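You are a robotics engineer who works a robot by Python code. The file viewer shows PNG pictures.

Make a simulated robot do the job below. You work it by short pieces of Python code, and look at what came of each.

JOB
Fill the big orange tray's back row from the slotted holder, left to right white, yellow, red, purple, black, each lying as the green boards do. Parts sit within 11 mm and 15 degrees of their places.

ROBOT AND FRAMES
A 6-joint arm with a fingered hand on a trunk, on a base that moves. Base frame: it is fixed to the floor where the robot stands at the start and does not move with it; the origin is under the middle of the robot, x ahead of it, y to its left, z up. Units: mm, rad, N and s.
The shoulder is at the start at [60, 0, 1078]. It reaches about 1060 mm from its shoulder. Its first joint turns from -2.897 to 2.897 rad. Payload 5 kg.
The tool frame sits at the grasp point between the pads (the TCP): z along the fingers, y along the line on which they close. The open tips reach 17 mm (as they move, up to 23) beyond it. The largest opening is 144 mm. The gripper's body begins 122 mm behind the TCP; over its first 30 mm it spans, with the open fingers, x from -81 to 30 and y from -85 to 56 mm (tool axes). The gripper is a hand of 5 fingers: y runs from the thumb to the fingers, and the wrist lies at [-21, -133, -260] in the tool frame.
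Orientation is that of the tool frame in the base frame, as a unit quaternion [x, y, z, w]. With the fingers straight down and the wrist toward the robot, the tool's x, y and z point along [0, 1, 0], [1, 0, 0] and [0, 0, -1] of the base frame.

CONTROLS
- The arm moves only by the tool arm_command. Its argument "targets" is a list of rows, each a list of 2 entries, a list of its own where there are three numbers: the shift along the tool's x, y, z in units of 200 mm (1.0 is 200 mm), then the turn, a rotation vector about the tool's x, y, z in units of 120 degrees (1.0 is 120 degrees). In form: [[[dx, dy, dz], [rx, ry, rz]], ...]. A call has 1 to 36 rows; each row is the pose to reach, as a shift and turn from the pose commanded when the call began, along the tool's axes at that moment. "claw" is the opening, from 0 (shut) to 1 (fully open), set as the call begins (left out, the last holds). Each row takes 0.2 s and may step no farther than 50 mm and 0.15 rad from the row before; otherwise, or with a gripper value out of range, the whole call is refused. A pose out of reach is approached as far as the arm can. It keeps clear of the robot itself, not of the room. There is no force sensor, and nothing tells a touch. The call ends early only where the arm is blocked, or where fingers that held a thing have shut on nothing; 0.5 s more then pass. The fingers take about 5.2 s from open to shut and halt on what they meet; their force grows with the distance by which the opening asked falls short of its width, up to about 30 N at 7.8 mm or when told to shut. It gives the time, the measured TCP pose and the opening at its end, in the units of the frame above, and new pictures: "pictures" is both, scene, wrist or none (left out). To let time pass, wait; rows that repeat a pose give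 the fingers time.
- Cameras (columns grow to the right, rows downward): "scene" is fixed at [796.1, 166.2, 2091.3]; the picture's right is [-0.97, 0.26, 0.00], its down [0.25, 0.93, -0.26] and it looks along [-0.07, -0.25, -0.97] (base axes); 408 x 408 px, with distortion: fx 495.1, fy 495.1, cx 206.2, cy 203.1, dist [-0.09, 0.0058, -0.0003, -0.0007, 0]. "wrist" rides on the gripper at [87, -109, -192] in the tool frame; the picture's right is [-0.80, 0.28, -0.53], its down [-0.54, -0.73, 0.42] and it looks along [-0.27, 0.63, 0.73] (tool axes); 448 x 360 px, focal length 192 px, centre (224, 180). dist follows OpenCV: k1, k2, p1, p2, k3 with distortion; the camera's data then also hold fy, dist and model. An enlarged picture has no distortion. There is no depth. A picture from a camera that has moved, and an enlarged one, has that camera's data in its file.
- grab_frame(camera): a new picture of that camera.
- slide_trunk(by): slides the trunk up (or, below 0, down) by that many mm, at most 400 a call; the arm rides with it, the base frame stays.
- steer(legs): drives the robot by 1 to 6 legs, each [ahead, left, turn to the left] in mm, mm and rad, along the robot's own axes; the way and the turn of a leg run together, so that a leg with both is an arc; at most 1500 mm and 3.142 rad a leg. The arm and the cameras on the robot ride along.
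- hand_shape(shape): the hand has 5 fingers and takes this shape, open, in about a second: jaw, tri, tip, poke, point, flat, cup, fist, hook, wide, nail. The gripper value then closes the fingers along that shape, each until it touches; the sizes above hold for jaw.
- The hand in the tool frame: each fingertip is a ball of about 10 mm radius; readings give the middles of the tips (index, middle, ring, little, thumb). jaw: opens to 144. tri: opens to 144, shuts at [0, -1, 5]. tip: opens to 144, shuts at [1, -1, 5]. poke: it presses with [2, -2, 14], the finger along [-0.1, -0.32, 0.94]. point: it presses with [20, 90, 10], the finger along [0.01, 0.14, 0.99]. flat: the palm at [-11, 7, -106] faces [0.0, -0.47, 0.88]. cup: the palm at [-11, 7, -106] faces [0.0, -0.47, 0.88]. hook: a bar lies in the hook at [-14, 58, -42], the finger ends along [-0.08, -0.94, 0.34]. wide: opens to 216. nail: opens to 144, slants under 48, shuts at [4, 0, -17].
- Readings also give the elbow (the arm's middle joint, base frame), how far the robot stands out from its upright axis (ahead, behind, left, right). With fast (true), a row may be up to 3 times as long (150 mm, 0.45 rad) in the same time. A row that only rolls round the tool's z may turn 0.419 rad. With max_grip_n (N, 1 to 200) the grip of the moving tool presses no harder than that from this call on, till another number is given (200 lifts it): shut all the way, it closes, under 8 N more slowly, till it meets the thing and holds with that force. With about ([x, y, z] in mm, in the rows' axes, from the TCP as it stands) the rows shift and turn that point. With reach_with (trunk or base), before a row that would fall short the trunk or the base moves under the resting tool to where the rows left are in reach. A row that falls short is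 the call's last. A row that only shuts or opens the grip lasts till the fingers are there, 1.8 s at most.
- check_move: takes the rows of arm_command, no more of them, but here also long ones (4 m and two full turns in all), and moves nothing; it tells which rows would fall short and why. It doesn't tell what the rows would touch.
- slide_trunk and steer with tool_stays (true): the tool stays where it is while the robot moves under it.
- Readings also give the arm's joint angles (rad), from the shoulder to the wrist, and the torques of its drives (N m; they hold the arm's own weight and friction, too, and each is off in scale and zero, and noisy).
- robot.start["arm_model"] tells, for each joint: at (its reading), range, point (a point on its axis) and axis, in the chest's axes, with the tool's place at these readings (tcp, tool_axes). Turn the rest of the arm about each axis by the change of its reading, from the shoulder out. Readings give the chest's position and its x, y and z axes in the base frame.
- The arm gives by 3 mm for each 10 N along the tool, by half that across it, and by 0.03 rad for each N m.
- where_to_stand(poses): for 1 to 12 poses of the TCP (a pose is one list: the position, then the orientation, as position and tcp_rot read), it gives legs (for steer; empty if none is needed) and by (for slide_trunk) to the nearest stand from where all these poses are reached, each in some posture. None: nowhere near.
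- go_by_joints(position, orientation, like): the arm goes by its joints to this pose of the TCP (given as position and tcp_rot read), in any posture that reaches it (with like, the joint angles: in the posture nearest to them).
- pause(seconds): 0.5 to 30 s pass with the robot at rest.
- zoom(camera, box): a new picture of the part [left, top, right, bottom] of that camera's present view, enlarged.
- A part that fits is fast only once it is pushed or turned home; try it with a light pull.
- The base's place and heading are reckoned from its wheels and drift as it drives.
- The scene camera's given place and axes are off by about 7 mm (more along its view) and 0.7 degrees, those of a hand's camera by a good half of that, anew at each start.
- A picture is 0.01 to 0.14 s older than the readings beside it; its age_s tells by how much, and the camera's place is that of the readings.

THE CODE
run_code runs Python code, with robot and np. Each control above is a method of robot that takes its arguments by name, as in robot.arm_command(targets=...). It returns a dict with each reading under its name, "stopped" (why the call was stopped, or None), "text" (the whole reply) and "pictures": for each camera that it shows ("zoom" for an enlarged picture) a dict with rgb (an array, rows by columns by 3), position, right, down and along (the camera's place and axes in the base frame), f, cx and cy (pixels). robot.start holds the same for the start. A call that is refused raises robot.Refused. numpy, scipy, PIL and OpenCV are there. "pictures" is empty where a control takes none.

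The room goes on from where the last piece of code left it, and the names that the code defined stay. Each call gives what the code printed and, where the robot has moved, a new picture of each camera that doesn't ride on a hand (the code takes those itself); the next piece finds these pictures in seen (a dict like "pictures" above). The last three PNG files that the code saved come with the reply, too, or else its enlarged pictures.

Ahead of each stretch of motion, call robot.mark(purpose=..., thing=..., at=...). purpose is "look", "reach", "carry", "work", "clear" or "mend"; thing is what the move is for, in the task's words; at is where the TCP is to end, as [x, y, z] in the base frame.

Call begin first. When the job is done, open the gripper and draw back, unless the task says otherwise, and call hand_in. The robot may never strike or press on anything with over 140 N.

Request:
begin()

```text
The code runs in /workdir/runs/start0.
time: 0.0
position: [378.7, -340.8, 1033.3]
tcp_rot: [0.707, 0.707, 0.0, 0.0]
opening: 143.6
shape: jaw
fingertips: [[8.8, 80.6, 4.8], [-16.1, 82.2, 6.0], [-39.4, 83.3, -0.1], [-60.9, 79.6, -26.0], [-0.3, -83.4, 2.7]]
joint angles: [1.098, -0.059, 0.0, 2.072, 0.426, 1.101, -1.778]
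joint torques: [0.24, -17.8, -1.91, -16.27, 1.81, 0.75, 0.19]
elbow: [66.7, -15.1, 1434.5]
trunk travel left (down, up): [-487.0, 103.0]
robot x, y, heading: [-1.1, -0.2, 0.001]
stands out: [486.0, 319.0, 319.0, 429.0]
chest position: [0.4, -1.0, 1079.1]
chest axes: [[1.0, 0.0, -0.0002], [0.0, 1.0, 0.0004], [0.0002, -0.0004, 1.0]]
at 0 s; pictures: scene
```

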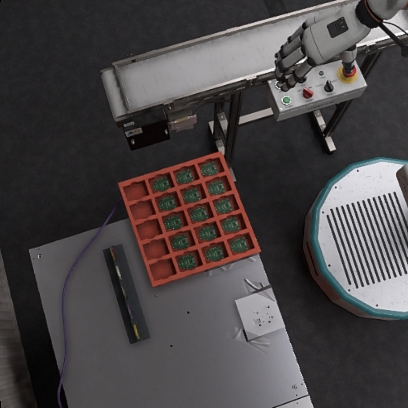

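```python
import numpy as np, cv2
from PIL import Image
s=robot.start
for k,v in s.items():
    if k!='pictures': print(k, v)
for c,p in s['pictures'].items():
    print(c,{k:v for k,v in p.items() if k!='rgb'})
z1=robot.zoom(camera='scene',box=[90,140,280,360])
z2=robot.zoom(camera='scene',box=[75,240,180,350])
z3=robot.zoom(camera='scene',box=[110,145,265,295])
for z in (z1,z2,z3):
    p=z['pictures']['zoom']; print(p['rgb'].shape,{k:v for k,v in p.items() if k!='rgb'})
```

```text
stopped None
text time: 0.0
position: [378.7, -340.8, 1033.3]
tcp_rot: [0.707, 0.707, 0.0, 0.0]
opening: 143.6
shape: jaw
fingertips: [[8.8, 80.6, 4.8], [-16.1, 82.2, 6.0], [-39.4, 83.3, -0.1], [-60.9, 79.6, -26.0], [-0.3, -83.4, 2.7]]
joint angles: [1.098, -0.059, 0.0, 2.072, 0.426, 1.101, -1.778]
joint torques: [0.24, -17.8, -1.91, -16.27, 1.81, 0.75, 0.19]
elbow: [66.7, -15.1, 1434.5]
trunk travel left (down, up): [-487.0, 103.0]
robot x, y, heading: [-1.1, -0.2, 0.001]
stands out: [486.0, 319.0, 319.0, 429.0]
chest position: [0.4, -1.0, 1079.1]
chest axes: [[1.0, 0.0, -0.0002], [0.0, 1.0, 0.0004], [0.0002, -0.0004, 1.0]]
time 0.0
position [378.7, -340.8, 1033.3]
tcp_rot [0.707, 0.707, 0.0, 0.0]
opening 143.6
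shape jaw
fingertips [[8.8, 80.6, 4.8], [-16.1, 82.2, 6.0], [-39.4, 83.3, -0.1], [-60.9, 79.6, -26.0], [-0.3, -83.4, 2.7]]
joint angles [1.098, -0.059, 0.0, 2.072, 0.426, 1.101, -1.778]
joint torques [0.24, -17.8, -1.91, -16.27, 1.81, 0.75, 0.19]
elbow [66.7, -15.1, 1434.5]
trunk travel left (down, up) [-487.0, 103.0]
robot x, y, heading [-1.1, -0.2, 0.001]
stands out [486.0, 319.0, 319.0, 429.0]
chest position [0.4, -1.0, 1079.1]
chest axes [[1.0, 0.0, -0.0002], [0.0, 1.0, 0.0004], [0.0002, -0.0004, 1.0]]
arm_model {'at': [1.09729, -0.05934, 0.0, 2.07083, 0.42638, 1.102, -1.77901], 'range': [[-2.86234, 2.86234], [-1.46608, 2.05949], [0.0, 0.0], [0.03491, 2.56563], [-2.86234, 2.86234], [-2.86234, 2.86234], [-3.00197, 3.00197]], 'point': [[59.8, 0.4, -171.4], [59.8, 0.5, 0.3], [56.9, 6.1, 106.2], [68.0, -15.5, 355.7], [129.8, -136.1, 335.1], [244.9, -360.6, 216.2], [287.0, -360.7, 160.3]], 'axis': [[0.0002, -0.0004, -1.0], [0.89, 0.4561, 0.0], [0.0, 0.0, 0.0], [0.89, 0.4561, 0.0], [0.4125, -0.8051, -0.4263], [0.9776, -0.1789, 0.1107], [0.602, -0.0003, -0.7985]], 'slides': [False, False, False, False, False, False, False], 'tcp': [378.2, -339.5, -44.0], 'tool_axes': [[0.0, 1.0, -0.0004], [1.0, 0.0, 0.0002], [0.0002, -0.0004, -1.0]]}
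scene {'position': array([ 796.1,  166.2, 2091.3]), 'right': array([-0.9661,  0.258 ,  0.    ]), 'down': array([ 0.2494,  0.9339, -0.2562]), 'along': array([-0.0661, -0.2475, -0.9666]), 'f': 495.1, 'cx': 206.2, 'cy': 203.1, 'fy': 495.1, 'dist': array([-0.09  ,  0.0058, -0.0003, -0.0007,  0.    ]), 'model': 'radial', 'age_s': 0.027}
wrist {'position': array([ 269.7, -253.1, 1225. ]), 'right': array([ 0.2838, -0.7969,  0.5335]), 'down': array([-0.7256, -0.5422, -0.4239]), 'along': array([ 0.627 , -0.2667, -0.732 ]), 'f': 192.5, 'cx': 224.0, 'cy': 180.0, 'age_s': 0.032}
(408, 408, 3) {'position': array([ 796.1,  166.2, 2091.3]), 'right': array([-0.9661,  0.258 ,  0.    ]), 'down': array([ 0.2494,  0.9339, -0.2562]), 'along': array([-0.0661, -0.2475, -0.9666]), 'f': 907.4, 'cx': 243.3, 'cy': 116.2, 'age_s': 0.027}
(408, 408, 3) {'position': array([ 796.1,  166.2, 2091.3]), 'right': array([-0.9661,  0.258 ,  0.    ]), 'down': array([ 0.2494,  0.9339, -0.2562]), 'along': array([-0.0661, -0.2475, -0.9666]), 'f': 1801.4, 'cx': 493.7, 'cy': -134.6, 'age_s': 0.027}
(408, 408, 3) {'position': array([ 796.1,  166.2, 2091.3]), 'right': array([-0.9661,  0.258 ,  0.    ]), 'down': array([ 0.2494,  0.9339, -0.2562]), 'along': array([-0.0661, -0.2475, -0.9666]), 'f': 1296.4, 'cx': 253.3, 'cy': 159.1, 'age_s': 0.027}
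at 0 s; pictures: 002_zoom.png, 003_zoom.png, 004_zoom.png
```

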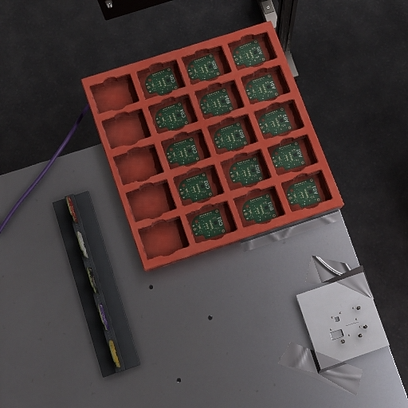

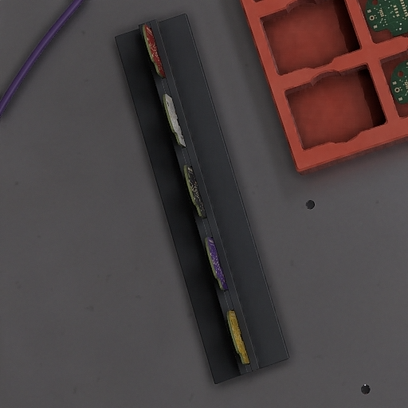

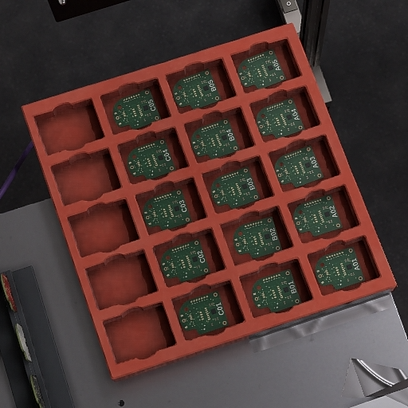

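```python
def Z(box,name=None,cam='scene',scale=2):
    z=robot.zoom(camera=cam,box=box); p=z['pictures']['zoom']
    if name:
        im=Image.fromarray(p['rgb']); im=im.resize((im.width*scale,im.height*scale),Image.LANCZOS); im.save(name)
    return p
a=Z([140,225,208,293],'a.png')
b=Z([85,240,153,308],'b.png')
c=Z([95,280,163,348],'c.png')
w=s['pictures']['wrist']
```

```text
at 0 s; pictures: a.png, b.png, c.png
```

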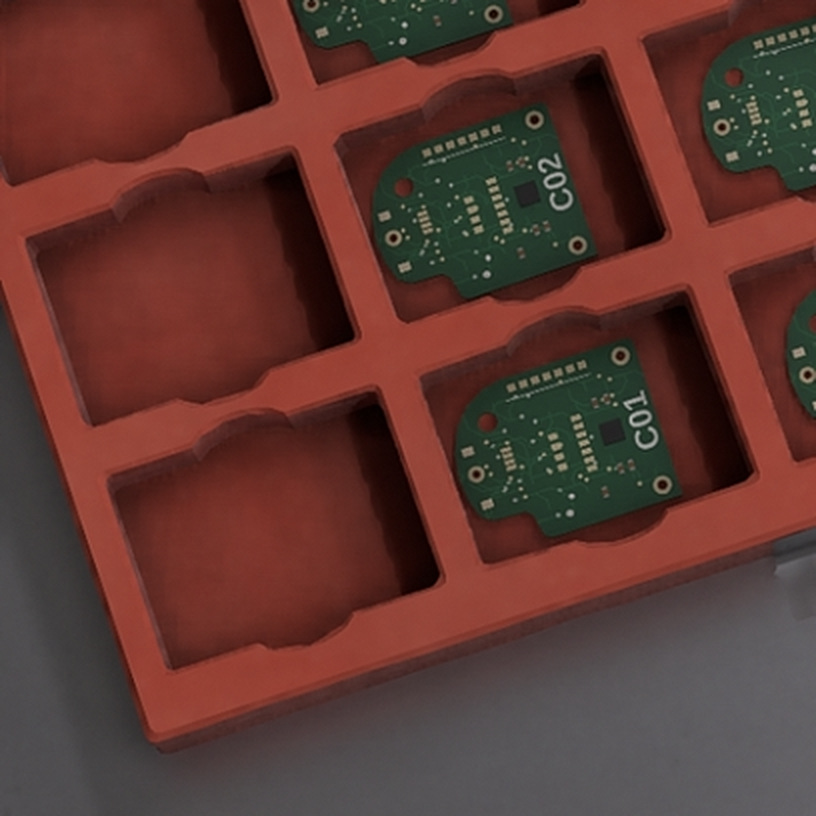

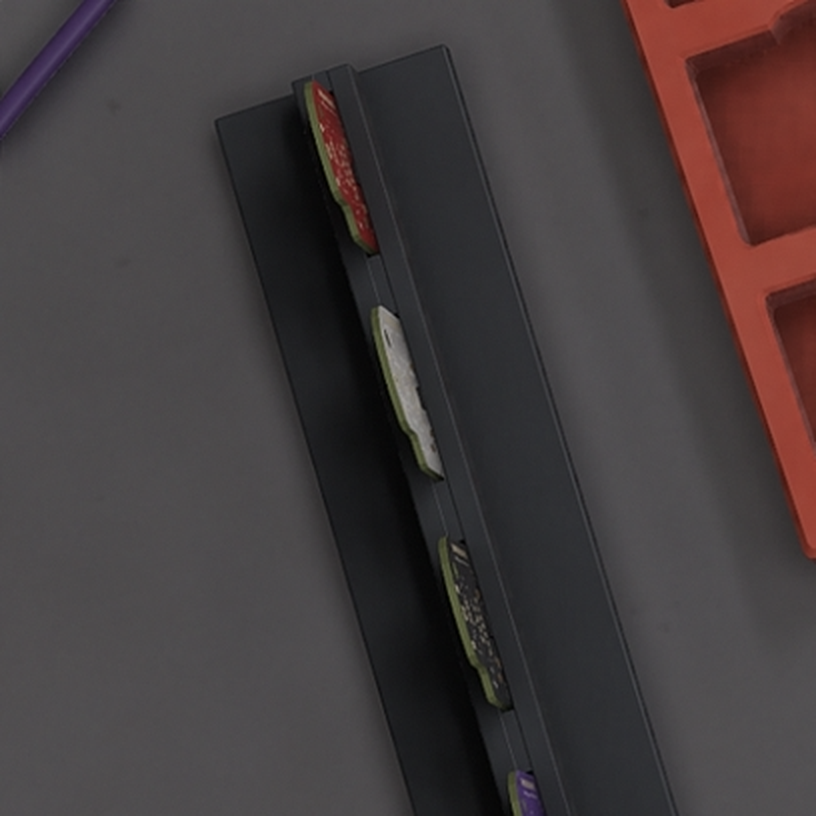

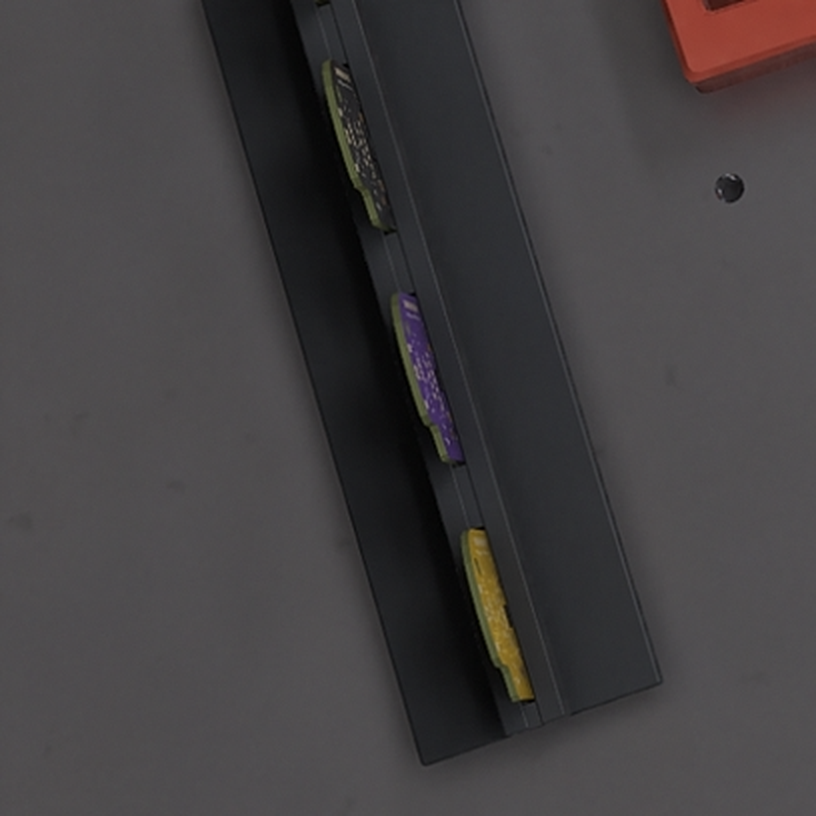

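```python
w=robot.grab_frame(camera='wrist')['pictures']['wrist']
Image.fromarray(w['rgb']).resize((896,720),Image.LANCZOS).save('w.png')
w0=w
sc=robot.grab_frame(camera='scene')['pictures']['scene']
Image.fromarray(sc['rgb']).resize((1224,1224),Image.LANCZOS).save('s.png')
ims=[]
for cx,cy in [(114,254),(119,272),(125,292),(130,311),(136,331)]:
    p=Z([cx-12,cy-12,cx+12,cy+12]); ims.append(p['rgb']); print(p['f'])
Image.fromarray(np.hstack(ims)).save('b.png')
```

```text
7599.8
7599.8
7599.8
7599.8
7599.8
at 0 s; pictures: w.png, s.png
```

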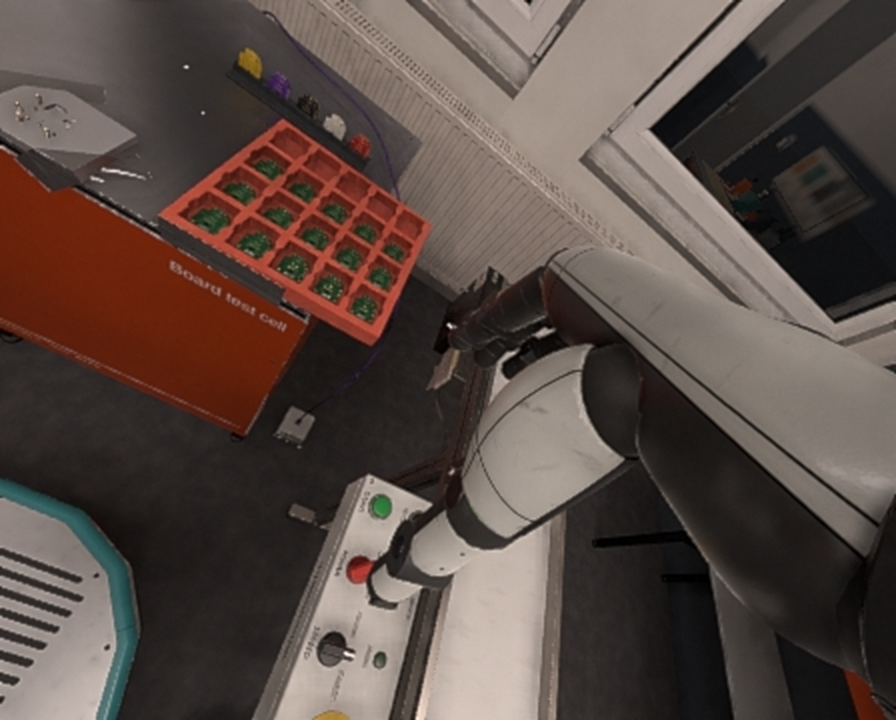

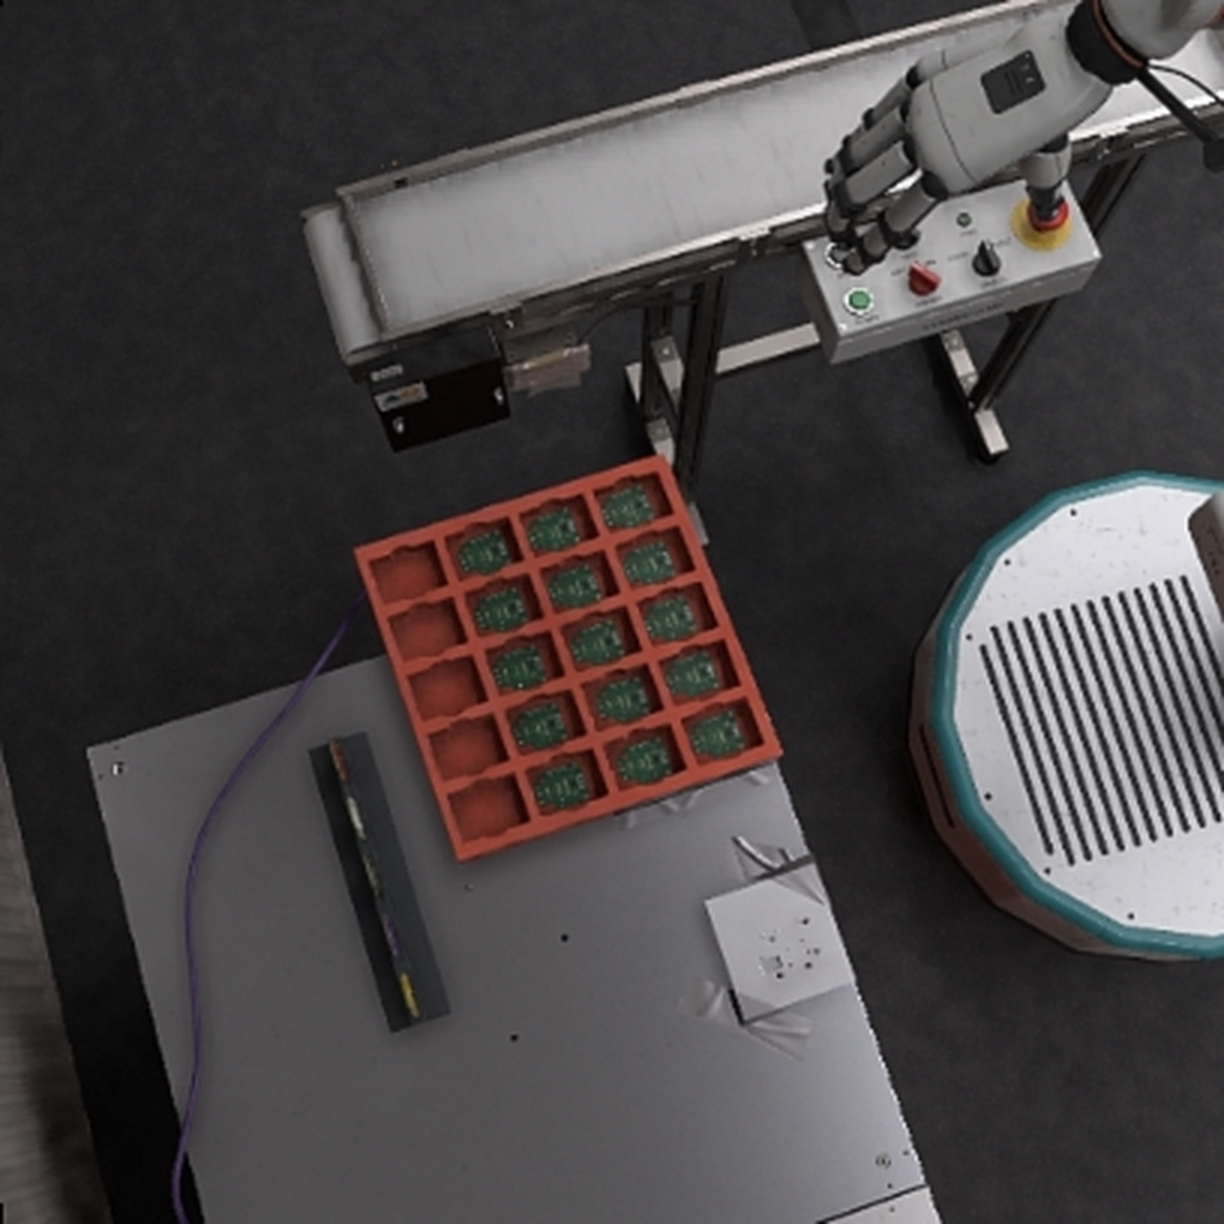

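View /workdir/runs/start0/b.png

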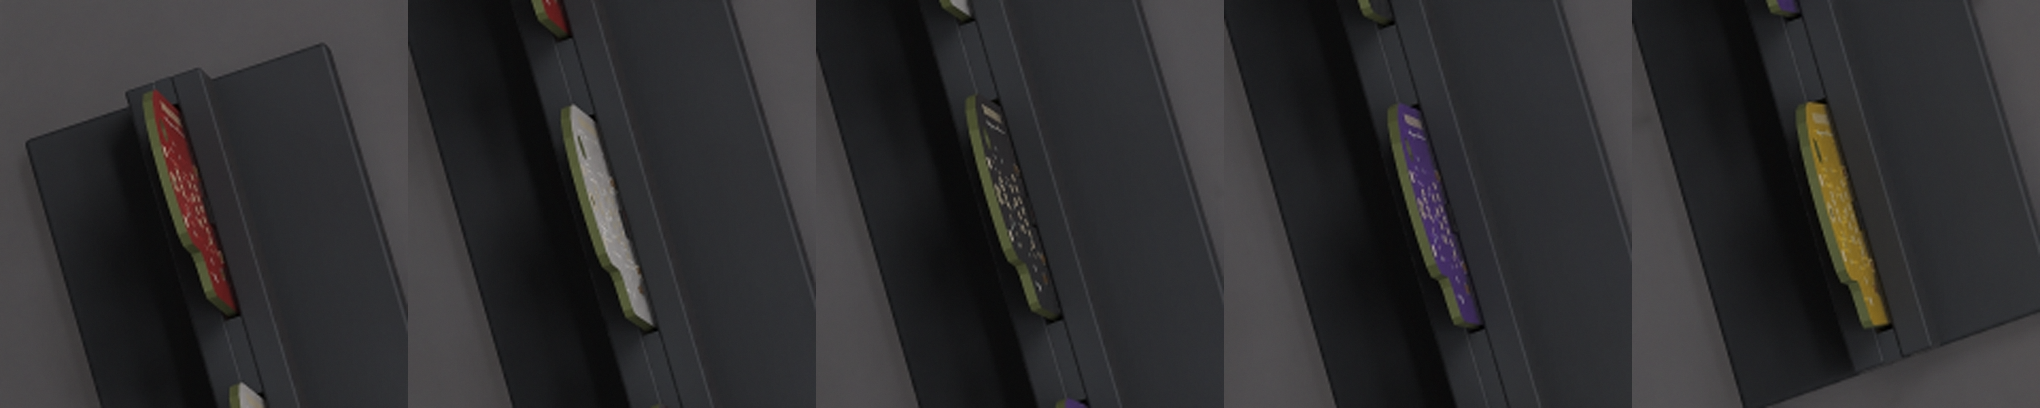

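```python
wa=Z([105,15,195,90],'wa.png',cam='wrist')
wb=Z([70,50,225,180],'wb.png',cam='wrist')
for p in (wa,wb): print(p['rgb'].shape,{k:v for k,v in p.items() if k!='rgb'})
```

```text
(360, 448, 3) {'position': array([ 269.7, -253.1, 1225. ]), 'right': array([ 0.2838, -0.7969,  0.5335]), 'down': array([-0.7256, -0.5422, -0.4239]), 'along': array([ 0.627 , -0.2667, -0.732 ]), 'f': 924.2, 'cx': 579.2, 'cy': 792.0, 'age_s': 0.032}
(360, 448, 3) {'position': array([ 269.7, -253.1, 1225. ]), 'right': array([ 0.2838, -0.7969,  0.5335]), 'down': array([-0.7256, -0.5422, -0.4239]), 'along': array([ 0.627 , -0.2667, -0.732 ]), 'f': 533.2, 'cx': 435.8, 'cy': 360.0, 'age_s': 0.032}
at 0 s; pictures: wa.png, wb.png
```

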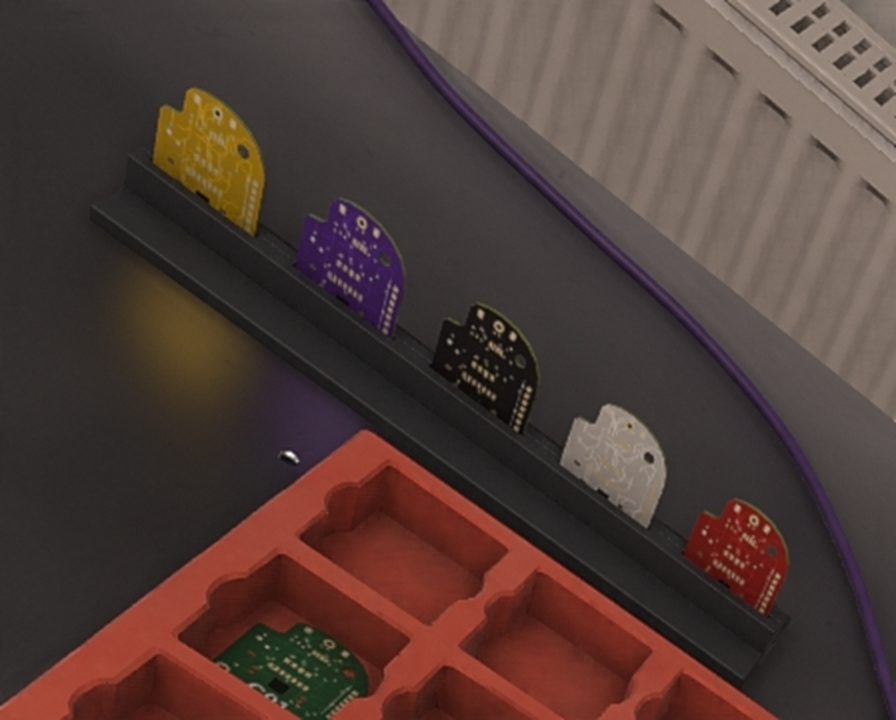

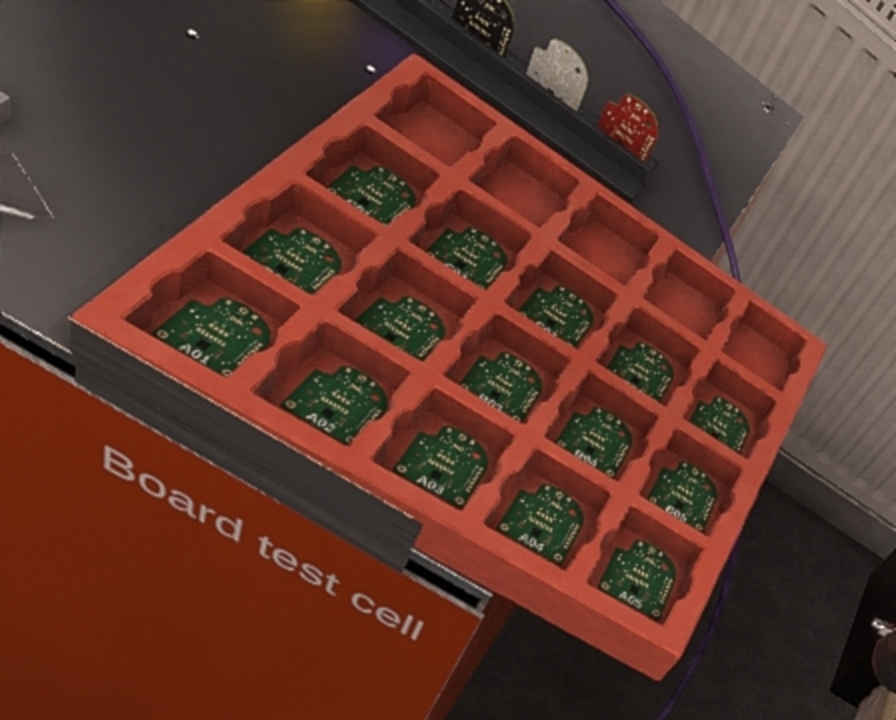

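```python
np.set_printoptions(precision=2,suppress=True,linewidth=160)
from scipy.spatial.transform import Rotation as Rot, Slerp
def ray(p,u,v,sc=1):
    d=np.array(p['right'])*(u/sc-p['cx'])/p['f']+np.array(p['down'])*(v/sc-p['cy'])/p['f']+np.array(p['along'])
    return np.array(p['position'],float),d/np.linalg.norm(d)
def tri(*rs):
    A=np.zeros((3,3));b=np.zeros(3)
    for o,d in rs:
        M=np.eye(3)-np.outer(d,d);A+=M;b+=M@o
    x=np.linalg.solve(A,b)
    return x,[float(np.round(np.linalg.norm(np.cross(x-o,d)),1)) for o,d in rs]
def onz(p,u,v,z,sc=1):
    o,d=ray(p,u,v,sc);return o+d*(z-o[2])/d[2]
def proj(p,X,sc=1):
    X=np.asarray(X,float)-p['position'];z=X@p['along']
    return np.stack([(X@p['right'])/z*p['f']+p['cx'],(X@p['down'])/z*p['f']+p['cy']],-1)*sc
P3=z3['pictures']['zoom']
for n,ws,ss in [('BL',(413,54),(111,377)),('BR',(825,342),(22,106)),('FR',(668,660),(293,23)),('FL',(69,318),(397,286))]:
    print(n,tri(ray(wb,*ws,2),ray(P3,*ss)))
print('hole',tri(ray(wa,289,457,2),ray(c,729,187,2)))
print('holder base FL',tri(ray(wa,91,207,2),ray(c,660,681,2)))
print('holder base FR',tri(ray(wa,742,677,2),ray(b,444,45,2)))
print('pocket1 BL',tri(ray(wa,388,463,2),ray(a,168,671,2)))
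print('pocket1 BR',tri(ray(wa,510,549,2),ray(a,107,477,2)))
print('pocket1 FR',tri(ray(wa,426,625,2),ray(a,379,384,2)))
print('pocket1 FL',tri(ray(wa,300,537,2),ray(a,443,583,2)))
print('C01 hole',tri(ray(wa,327,641,2),ray(a,476,474,2)))
print('C01 chip',tri(ray(wa,279,686,2),ray(a,612,432,2)))
```

```text
BL (array([900.96,  14.81, 768.37]), [4.9, 4.9])
BR (array([ 927.73, -287.3 ,  770.51]), [4.7, 4.7])
FR (array([ 622.6 , -305.98,  762.49]), [5.2, 5.2])
FL (array([595.45,  -1.92, 765.84]), [2.9, 2.9])
hole (array([900.09,  38.5 , 738.84]), [3.6, 3.6])
holder base FL (array([939.69, 141.18, 743.35]), [3.9, 3.9])
holder base FR (array([ 957.93, -123.01,  744.54]), [4.0, 4.0])
pocket1 BL (array([893.49,   2.15, 768.38]), [3.7, 3.7])
pocket1 BR (array([897.06, -43.78, 768.48]), [3.2, 3.2])
pocket1 FR (array([832.89, -47.96, 769.56]), [3.5, 3.5])
pocket1 FL (array([830.19,  -1.99, 768.88]), [2.6, 2.6])
C01 hole (array([816.91, -25.23, 751.46]), [3.7, 3.7])
C01 chip (array([784.93, -27.13, 750.99]), [3.1, 3.1])
at 0 s; pictures: none, as the robot has not moved
```

```python
def rect(p,O,ex,ey,w,h,res=0.1):
    # image of plane: pixel (i,j) -> O+ex*i*res+ey*j*res
    ii,jj=np.meshgrid((np.arange(int(w/res))+.5)*res,(np.arange(int(h/res))+.5)*res)
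    X=np.array(O,float)+ii[...,None]*np.array(ex,float)+jj[...,None]*np.array(ey,float)
    uv=proj(p,X)-0.5
    return cv2.remap(p['rgb'],uv[...,0].astype('f4'),uv[...,1].astype('f4'),cv2.INTER_CUBIC)
def gam(im,g=0.7): return (255*(im/255.)**g).astype('u1')
pz=Z([168,243,208,283])
im=rect(pz,[840,20,751],[0,-1,0],[-1,0,0],90,100)
Image.fromarray(gam(im)).save('a.png')
pz2=Z([143,250,183,290])
im=rect(pz2,[915,25,768],[0,-1,0],[-1,0,0],90,100)
Image.fromarray(gam(im)).save('b.png')
full=Z([0,0,408,408],'c.png',scale=3)
print({k:v for k,v in full.items() if k!='rgb'})
```

```text
{'position': array([ 796.1,  166.2, 2091.3]), 'right': array([-0.97,  0.26,  0.  ]), 'down': array([ 0.25,  0.93, -0.26]), 'along': array([-0.07, -0.25, -0.97]), 'f': 479.1, 'cx': 205.7, 'cy': 202.9, 'age_s': 0.027}
at 0 s; pictures: a.png, b.png, c.png
```

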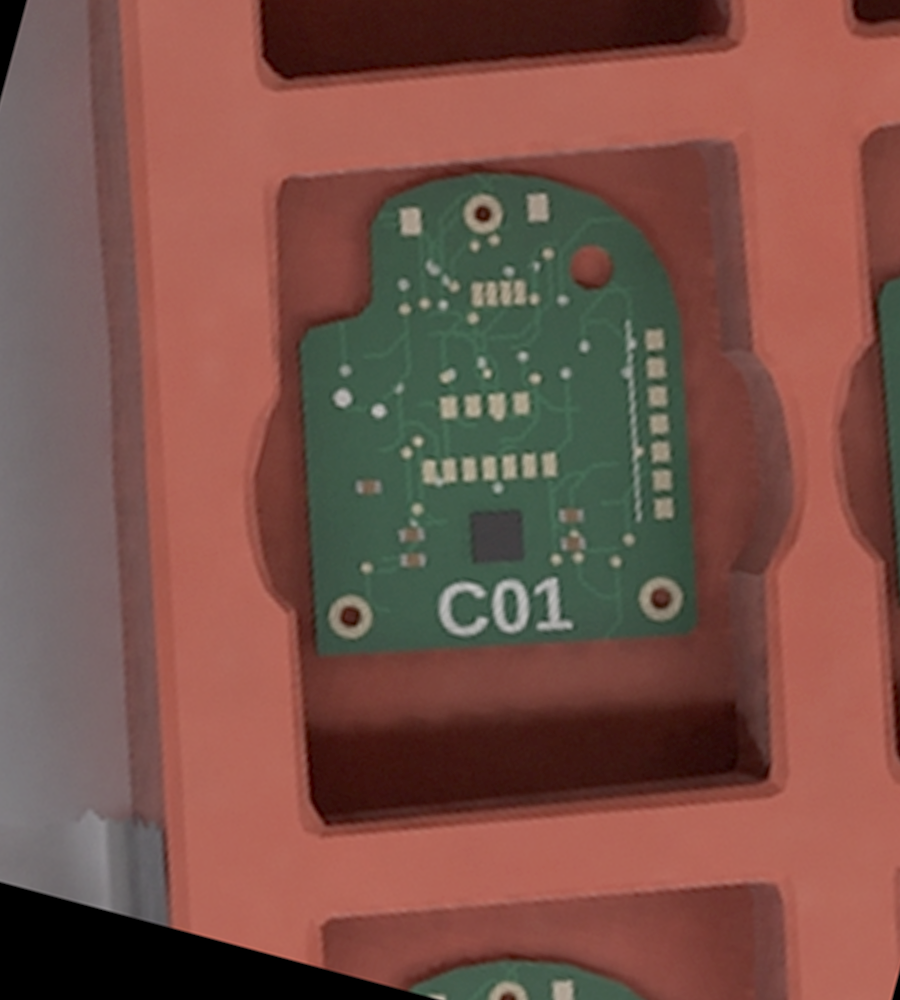

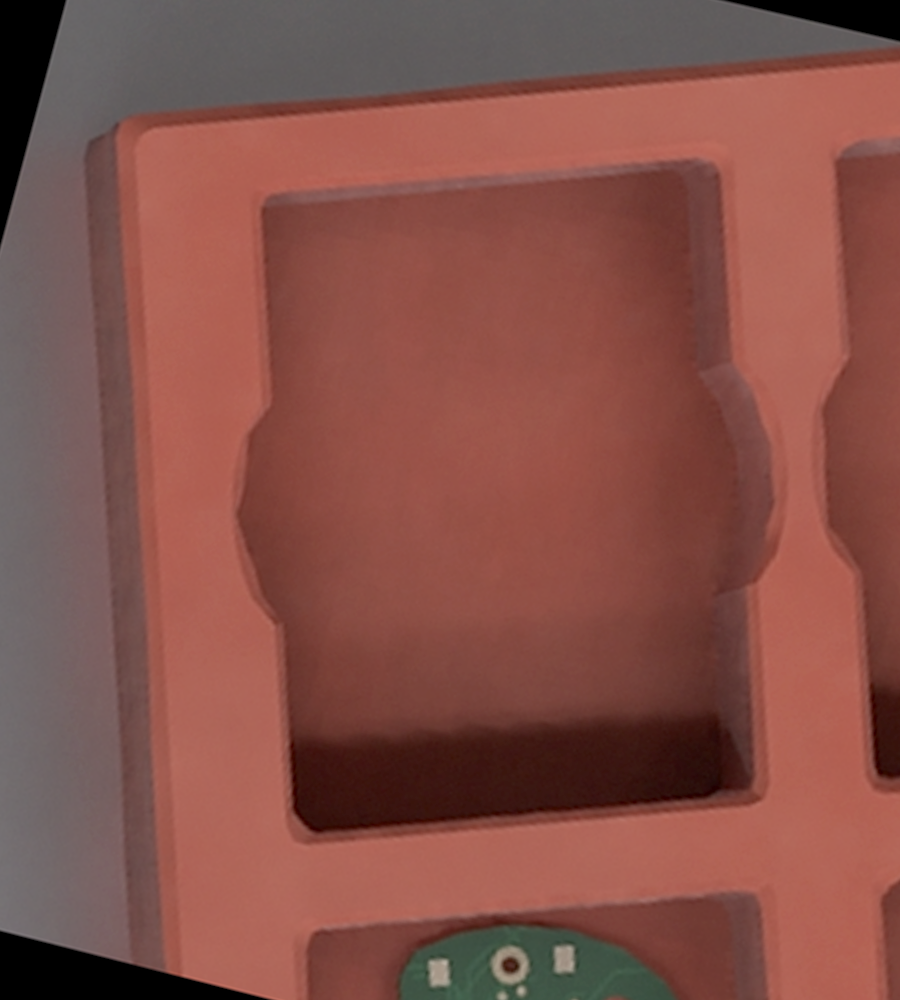

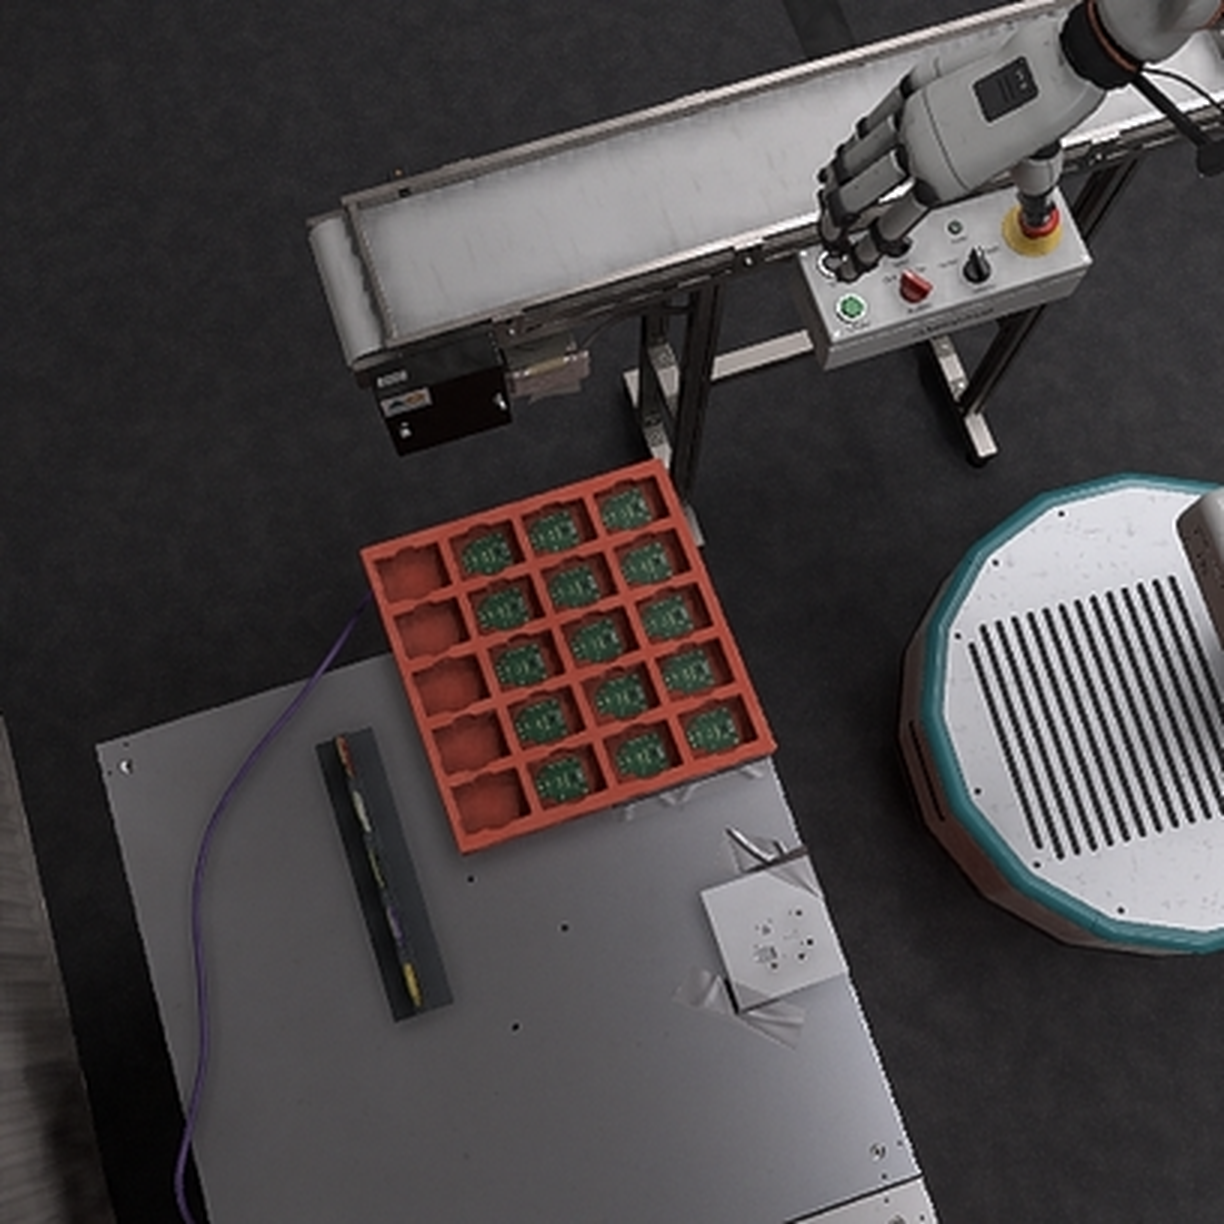

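```python
from scipy.optimize import least_squares
yaw=np.radians(4.2)
ex=np.array([np.cos(yaw),np.sin(yaw),0]);ey=np.array([-np.sin(yaw),np.cos(yaw),0]);ez=np.array([0,0,1.])
im=rect(P3,np.array([901,15,760])+ex*15+ey*15,-ey,-ex,340,340,0.3)
Image.fromarray(gam(im)).save('a.png')
print('conv foot',onz(full,980,462,0,3),onz(full,697,543,0,3),'floor box',onz(w0,278,432,0,2),'cabinet corner',onz(w0,243,433,50,2),'foot',onz(w0,290,512,0,2))
print('base front',onz(full,925,720,300,3))
am=s['arm_model']
def fk(q):
    T=np.eye(4); pts=[]
    for i in range(7):
        ax=np.array(am['axis'][i]);pt=np.array(am['point'][i])
        pts.append(T[:3,:3]@pt+T[:3,3])
        if np.linalg.norm(ax)<.5: continue
        R=Rot.from_rotvec(ax/np.linalg.norm(ax)*(q[i]-am['at'][i])).as_matrix()
        M=np.eye(4);M[:3,:3]=R;M[:3,3]=pt-R@pt;T=T@M
    return T[:3,:3]@np.array(am['tcp'])+T[:3,3],T[:3,:3]@np.array(am['tool_axes']).T,pts
def ik(P,R,chest,q0=None):
    q0=np.array(am['at'] if q0 is None else q0)
    def f(q):
        p,r,_=fk(q);return np.r_[(p+chest-P)/200,Rot.from_matrix(r@R.T).as_rotvec(),q[2]]
    r=least_squares(f,q0);return r.x,np.linalg.norm(r.fun)
R0=np.array([[0,1,0],[1,0,0],[0,0,-1.]]).T
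def RT(th,yw=None):
    return Rot.from_euler('z',yaw if yw is None else yw).as_matrix()@Rot.from_euler('y',th,degrees=True).as_matrix()@R0
poses=[([965,120,785],0),([980,-100,785],0),([965,120,850],0),([860,-23,780],35),([880,-255,780],35),([920,-255,830],35),([880,-255,780],45)]
for d in (180,220):
  for hz in (1078,):
    print(d,hz)
    for P,th in poses:
        q,e=ik(np.array(P),RT(th),np.array([d,0,hz]),[0,1,0,1,0,.8,-1.6]);print(P,th,q,round(e,3))
print(robot.where_to_stand(poses=[list(P)+list(Rot.from_matrix(RT(th)).as_quat()) for P,th in poses])['text'])
```

```text
conv foot [  50.08 -451.28    0.  ] [ 508.75 -437.93    0.  ] floor box [ 697.97 -272.08    0.  ] cabinet corner [ 632.24 -194.36   50.  ] foot [ 515.14 -421.49    0.  ]
base front [335.32 -51.55 300.  ]
180 1078
[965, 120, 785] 0 [-0.15  0.78 -0.    1.55 -0.32  0.19  0.28] 0.0
[980, -100, 785] 0 [ 0.21  0.84 -0.    1.45  0.58  0.33 -0.95] 0.0
[965, 120, 850] 0 [-0.15  0.68 -0.    1.55 -0.25  0.32  0.14] 0.0
[860, -23, 780] 35 [ 0.06  0.9  -0.    1.27 -0.29  1.1  -0.44] 0.0
[880, -255, 780] 35 [ 0.38  1.15 -0.    0.8  -0.37  1.37 -0.85] 0.0
[920, -255, 830] 35 [ 0.36  1.41  0.    0.21 -0.54  1.79 -1.  ] 0.014
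[880, -255, 780] 45 [ 0.35  1.48 -0.    0.21 -0.66  1.88 -1.03] 0.034
220 1078
[965, 120, 785] 0 [-0.16  0.7   0.    1.71  2.65 -0.12 -2.53] 0.0
[980, -100, 785] 0 [ 0.23  0.75 -0.    1.62  0.81  0.27 -1.18] 0.0
[965, 120, 850] 0 [-0.16  0.58  0.    1.71 -0.31  0.24  0.25] 0.0
[860, -23, 780] 35 [ 0.07  0.8  -0.    1.46 -0.26  1.   -0.41] 0.0
[880, -255, 780] 35 [ 0.4   1.01 -0.    1.07 -0.32  1.21 -0.82] 0.0
[920, -255, 830] 35 [ 0.38  1.09 -0.    0.79 -0.4   1.46 -0.88] 0.0
[880, -255, 780] 45 [ 0.37  1.21  0.    0.72 -0.53  1.59 -0.9 ] 0.0
legs: [[225.0, -150.0, 0.0]]
by: 0.0
at 0 s; pictures: scene, a.png
```

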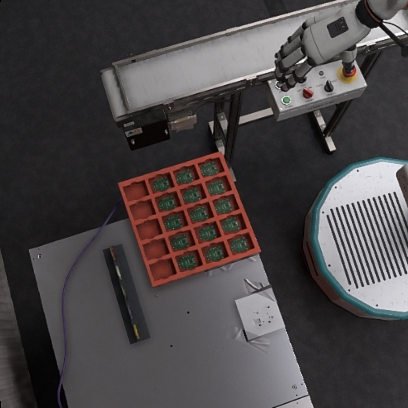

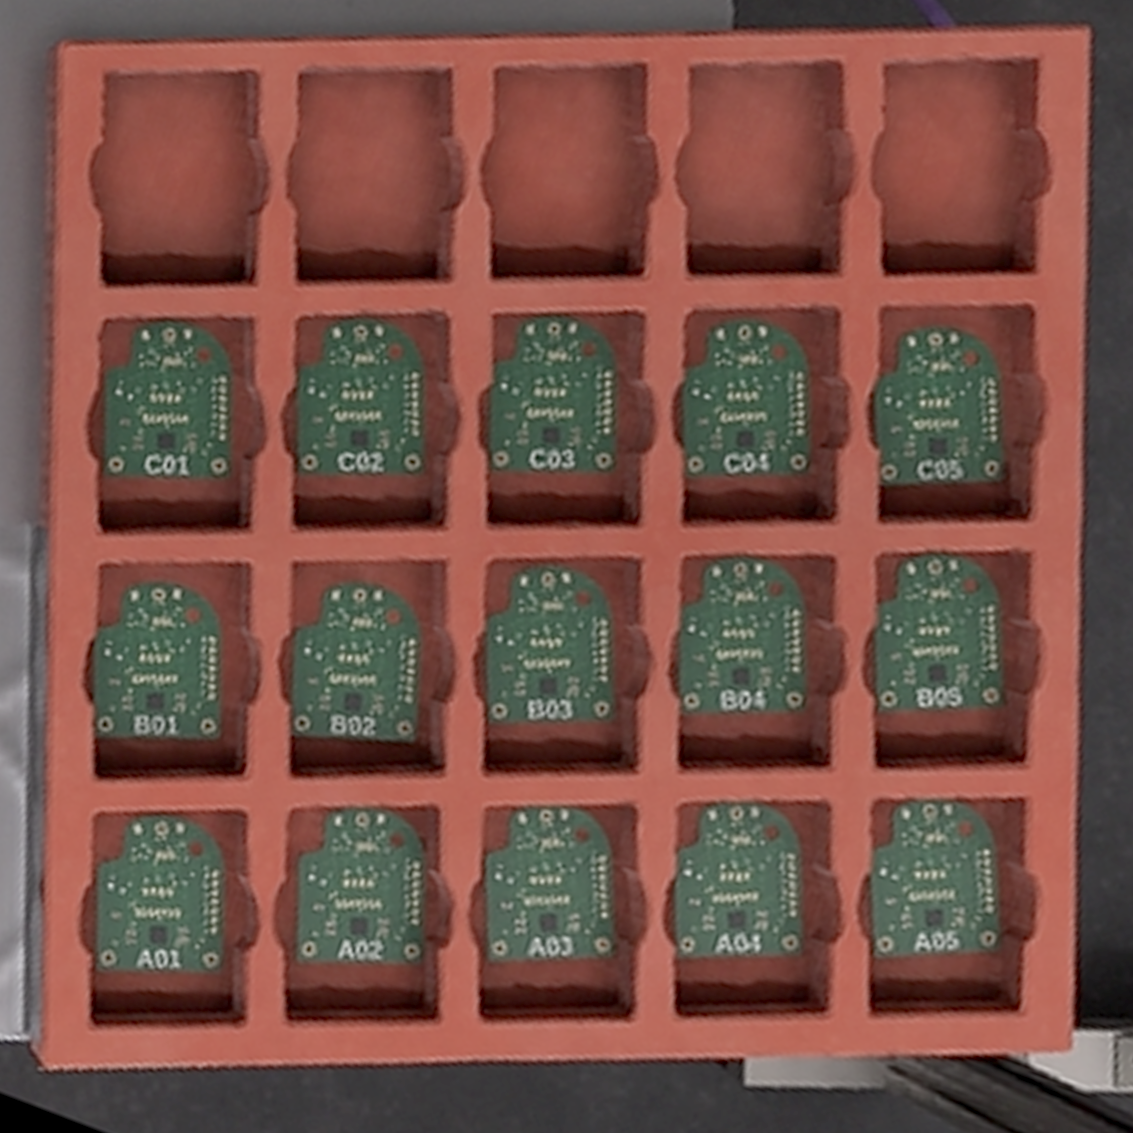

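```python
for hz in (1000,950,900):
    print(hz)
    for P,th in poses:
        q,e=ik(np.array(P),RT(th),np.array([220,-50,hz]),[0,.7,0,1.4,0,.8,-.3]);print(P,th,q,round(e,3))
h1=Z([255,0,408,110],'a.png')
h2=Z([170,110,330,320],'b.png',cam='wrist')
print('ctrl box',tri(ray(w0,381,506,2),ray(full,852,307,3)))
```

```text
1000
[965, 120, 785] 0 [-0.24  0.58 -0.    1.67 -0.47  0.31  0.44] 0.0
[980, -100, 785] 0 [ 0.14  0.59 -0.    1.65  0.39  0.33 -0.71] 0.0
[965, 120, 850] 0 [-0.24  0.49 -0.    1.63 -0.39  0.45  0.28] 0.0
[860, -23, 780] 35 [-0.01  0.68  0.    1.45 -0.31  1.15 -0.38] 0.0
[880, -255, 780] 35 [ 0.34  0.85 -0.    1.16 -0.35  1.3  -0.78] 0.0
[920, -255, 830] 35 [ 0.32  0.94  0.    0.86 -0.44  1.55 -0.85] 0.0
[880, -255, 780] 45 [ 0.31  1.03 -0.    0.86 -0.55  1.66 -0.87] 0.0
950
[965, 120, 785] 0 [-0.24  0.51  0.    1.64 -0.4   0.42  0.31] 0.0
[980, -100, 785] 0 [ 0.14  0.52  0.    1.63  0.25  0.44 -0.62] 0.0
[965, 120, 850] 0 [-0.24  0.44 -0.    1.59 -0.36  0.57  0.19] 0.0
[860, -23, 780] 35 [-0.01  0.62  0.    1.41 -0.35  1.27 -0.41] 0.0
[880, -255, 780] 35 [ 0.34  0.8   0.    1.12 -0.39  1.42 -0.82] 0.0
[920, -255, 830] 35 [ 0.32  0.92 -0.    0.77 -0.5   1.69 -0.91] 0.0
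[880, -255, 780] 45 [ 0.31  0.99  0.    0.81 -0.6   1.78 -0.93] 0.0
900
[965, 120, 785] 0 [-0.24  0.45  0.    1.6  -0.37  0.53  0.21] 0.0
[980, -100, 785] 0 [ 0.14  0.46  0.    1.59  0.15  0.55 -0.57] 0.0
[965, 120, 850] 0 [-0.24  0.39 -0.    1.52 -0.36  0.69  0.11] 0.0
[860, -23, 780] 35 [-0.01  0.57  0.    1.36 -0.39  1.39 -0.46] 0.0
[880, -255, 780] 35 [ 0.34  0.76  0.    1.05 -0.44  1.54 -0.87] 0.0
[920, -255, 830] 35 [ 0.32  0.93 -0.    0.64 -0.58  1.87 -0.99] 0.0
[880, -255, 780] 45 [ 0.31  0.97 -0.    0.72 -0.67  1.92 -1.  ] 0.0
ctrl box (array([ 402.94, -401.97,  792.97]), [2.5, 2.5])
at 0 s; pictures: a.png, b.png
```

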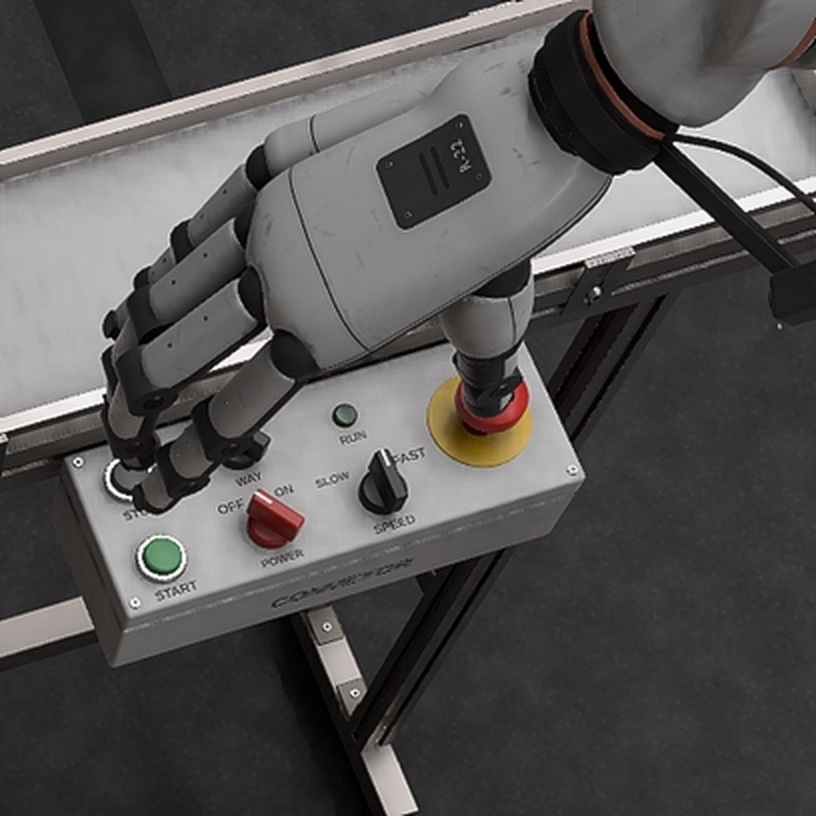

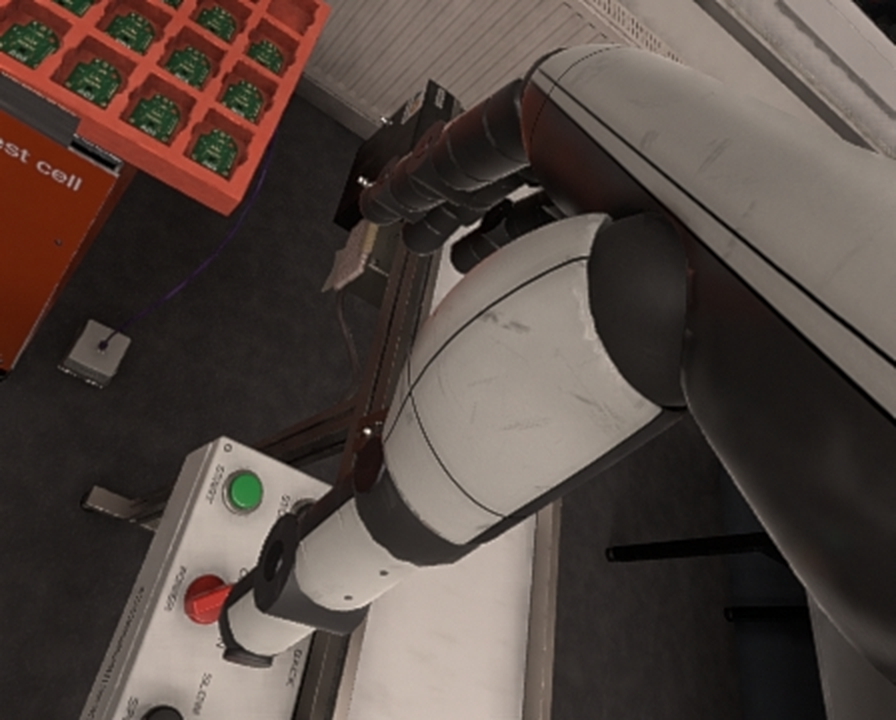

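```python
robot.mark(purpose='reach',thing='white board',at=[600,-381,923])
r=robot.steer(legs=[[220,-40,0]]);print(r['text'])
if not r['stopped']:
    r=robot.slide_trunk(by=-110);print(r['stopped'])
    r=robot.hand_shape(shape='tip');print(r['text'])
last=r
w1=robot.grab_frame(camera='wrist')['pictures']['wrist']
Image.fromarray(w1['rgb']).resize((896,720),Image.LANCZOS).save('w.png')
```

```text
time: 2.0
position: [597.9, -380.9, 1033.6]
tcp_rot: [0.708, 0.707, 0.0, 0.0]
opening: 144.2
shape: jaw
fingertips: [[8.8, 80.6, 4.8], [-16.1, 82.2, 6.0], [-39.4, 83.3, -0.1], [-60.9, 79.6, -26.0], [-0.3, -83.4, 2.7]]
joint angles: [1.096, -0.059, 0.0, 2.07, 0.426, 1.103, -1.778]
joint torques: [0.05, -18.13, -1.86, -16.07, 1.82, 0.73, 0.24]
elbow: [288.2, -55.9, 1436.2]
trunk travel left (down, up): [-487.0, 103.0]
robot x, y, heading: [221.6, -40.4, 0.001]
stands out: [487.0, 319.0, 319.0, 429.0]
chest position: [220.7, -39.9, 1077.3]
chest axes: [[1.0, -0.0023, -0.0003], [0.0023, 1.0, 0.0004], [0.0003, -0.0004, 1.0]]
None
time: 4.8
position: [598.4, -380.6, 923.8]
tcp_rot: [0.708, 0.706, 0.0, -0.001]
opening: 139.9
shape: tip
fingertips: [[0.0, 76.2, 5.1], [-12.8, -4.7, -64.9], [-35.9, -8.9, -72.1], [-51.8, -12.3, -80.5], [-0.3, -83.4, 2.7]]
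joint angles: [1.096, -0.061, 0.0, 2.072, 0.426, 1.101, -1.777]
joint torques: [0.2, -17.14, -1.94, -16.22, 1.71, 0.7, 0.19]
elbow: [286.3, -54.8, 1322.8]
trunk travel left (down, up): [-377.0, 213.0]
robot x, y, heading: [221.7, -40.4, 0.001]
stands out: [468.0, 319.0, 319.0, 429.0]
chest position: [219.5, -39.0, 966.3]
chest axes: [[1.0, -0.0024, -0.0001], [0.0024, 1.0, 0.0004], [0.0001, -0.0004, 1.0]]
at 5 s; pictures: scene, w.png
```

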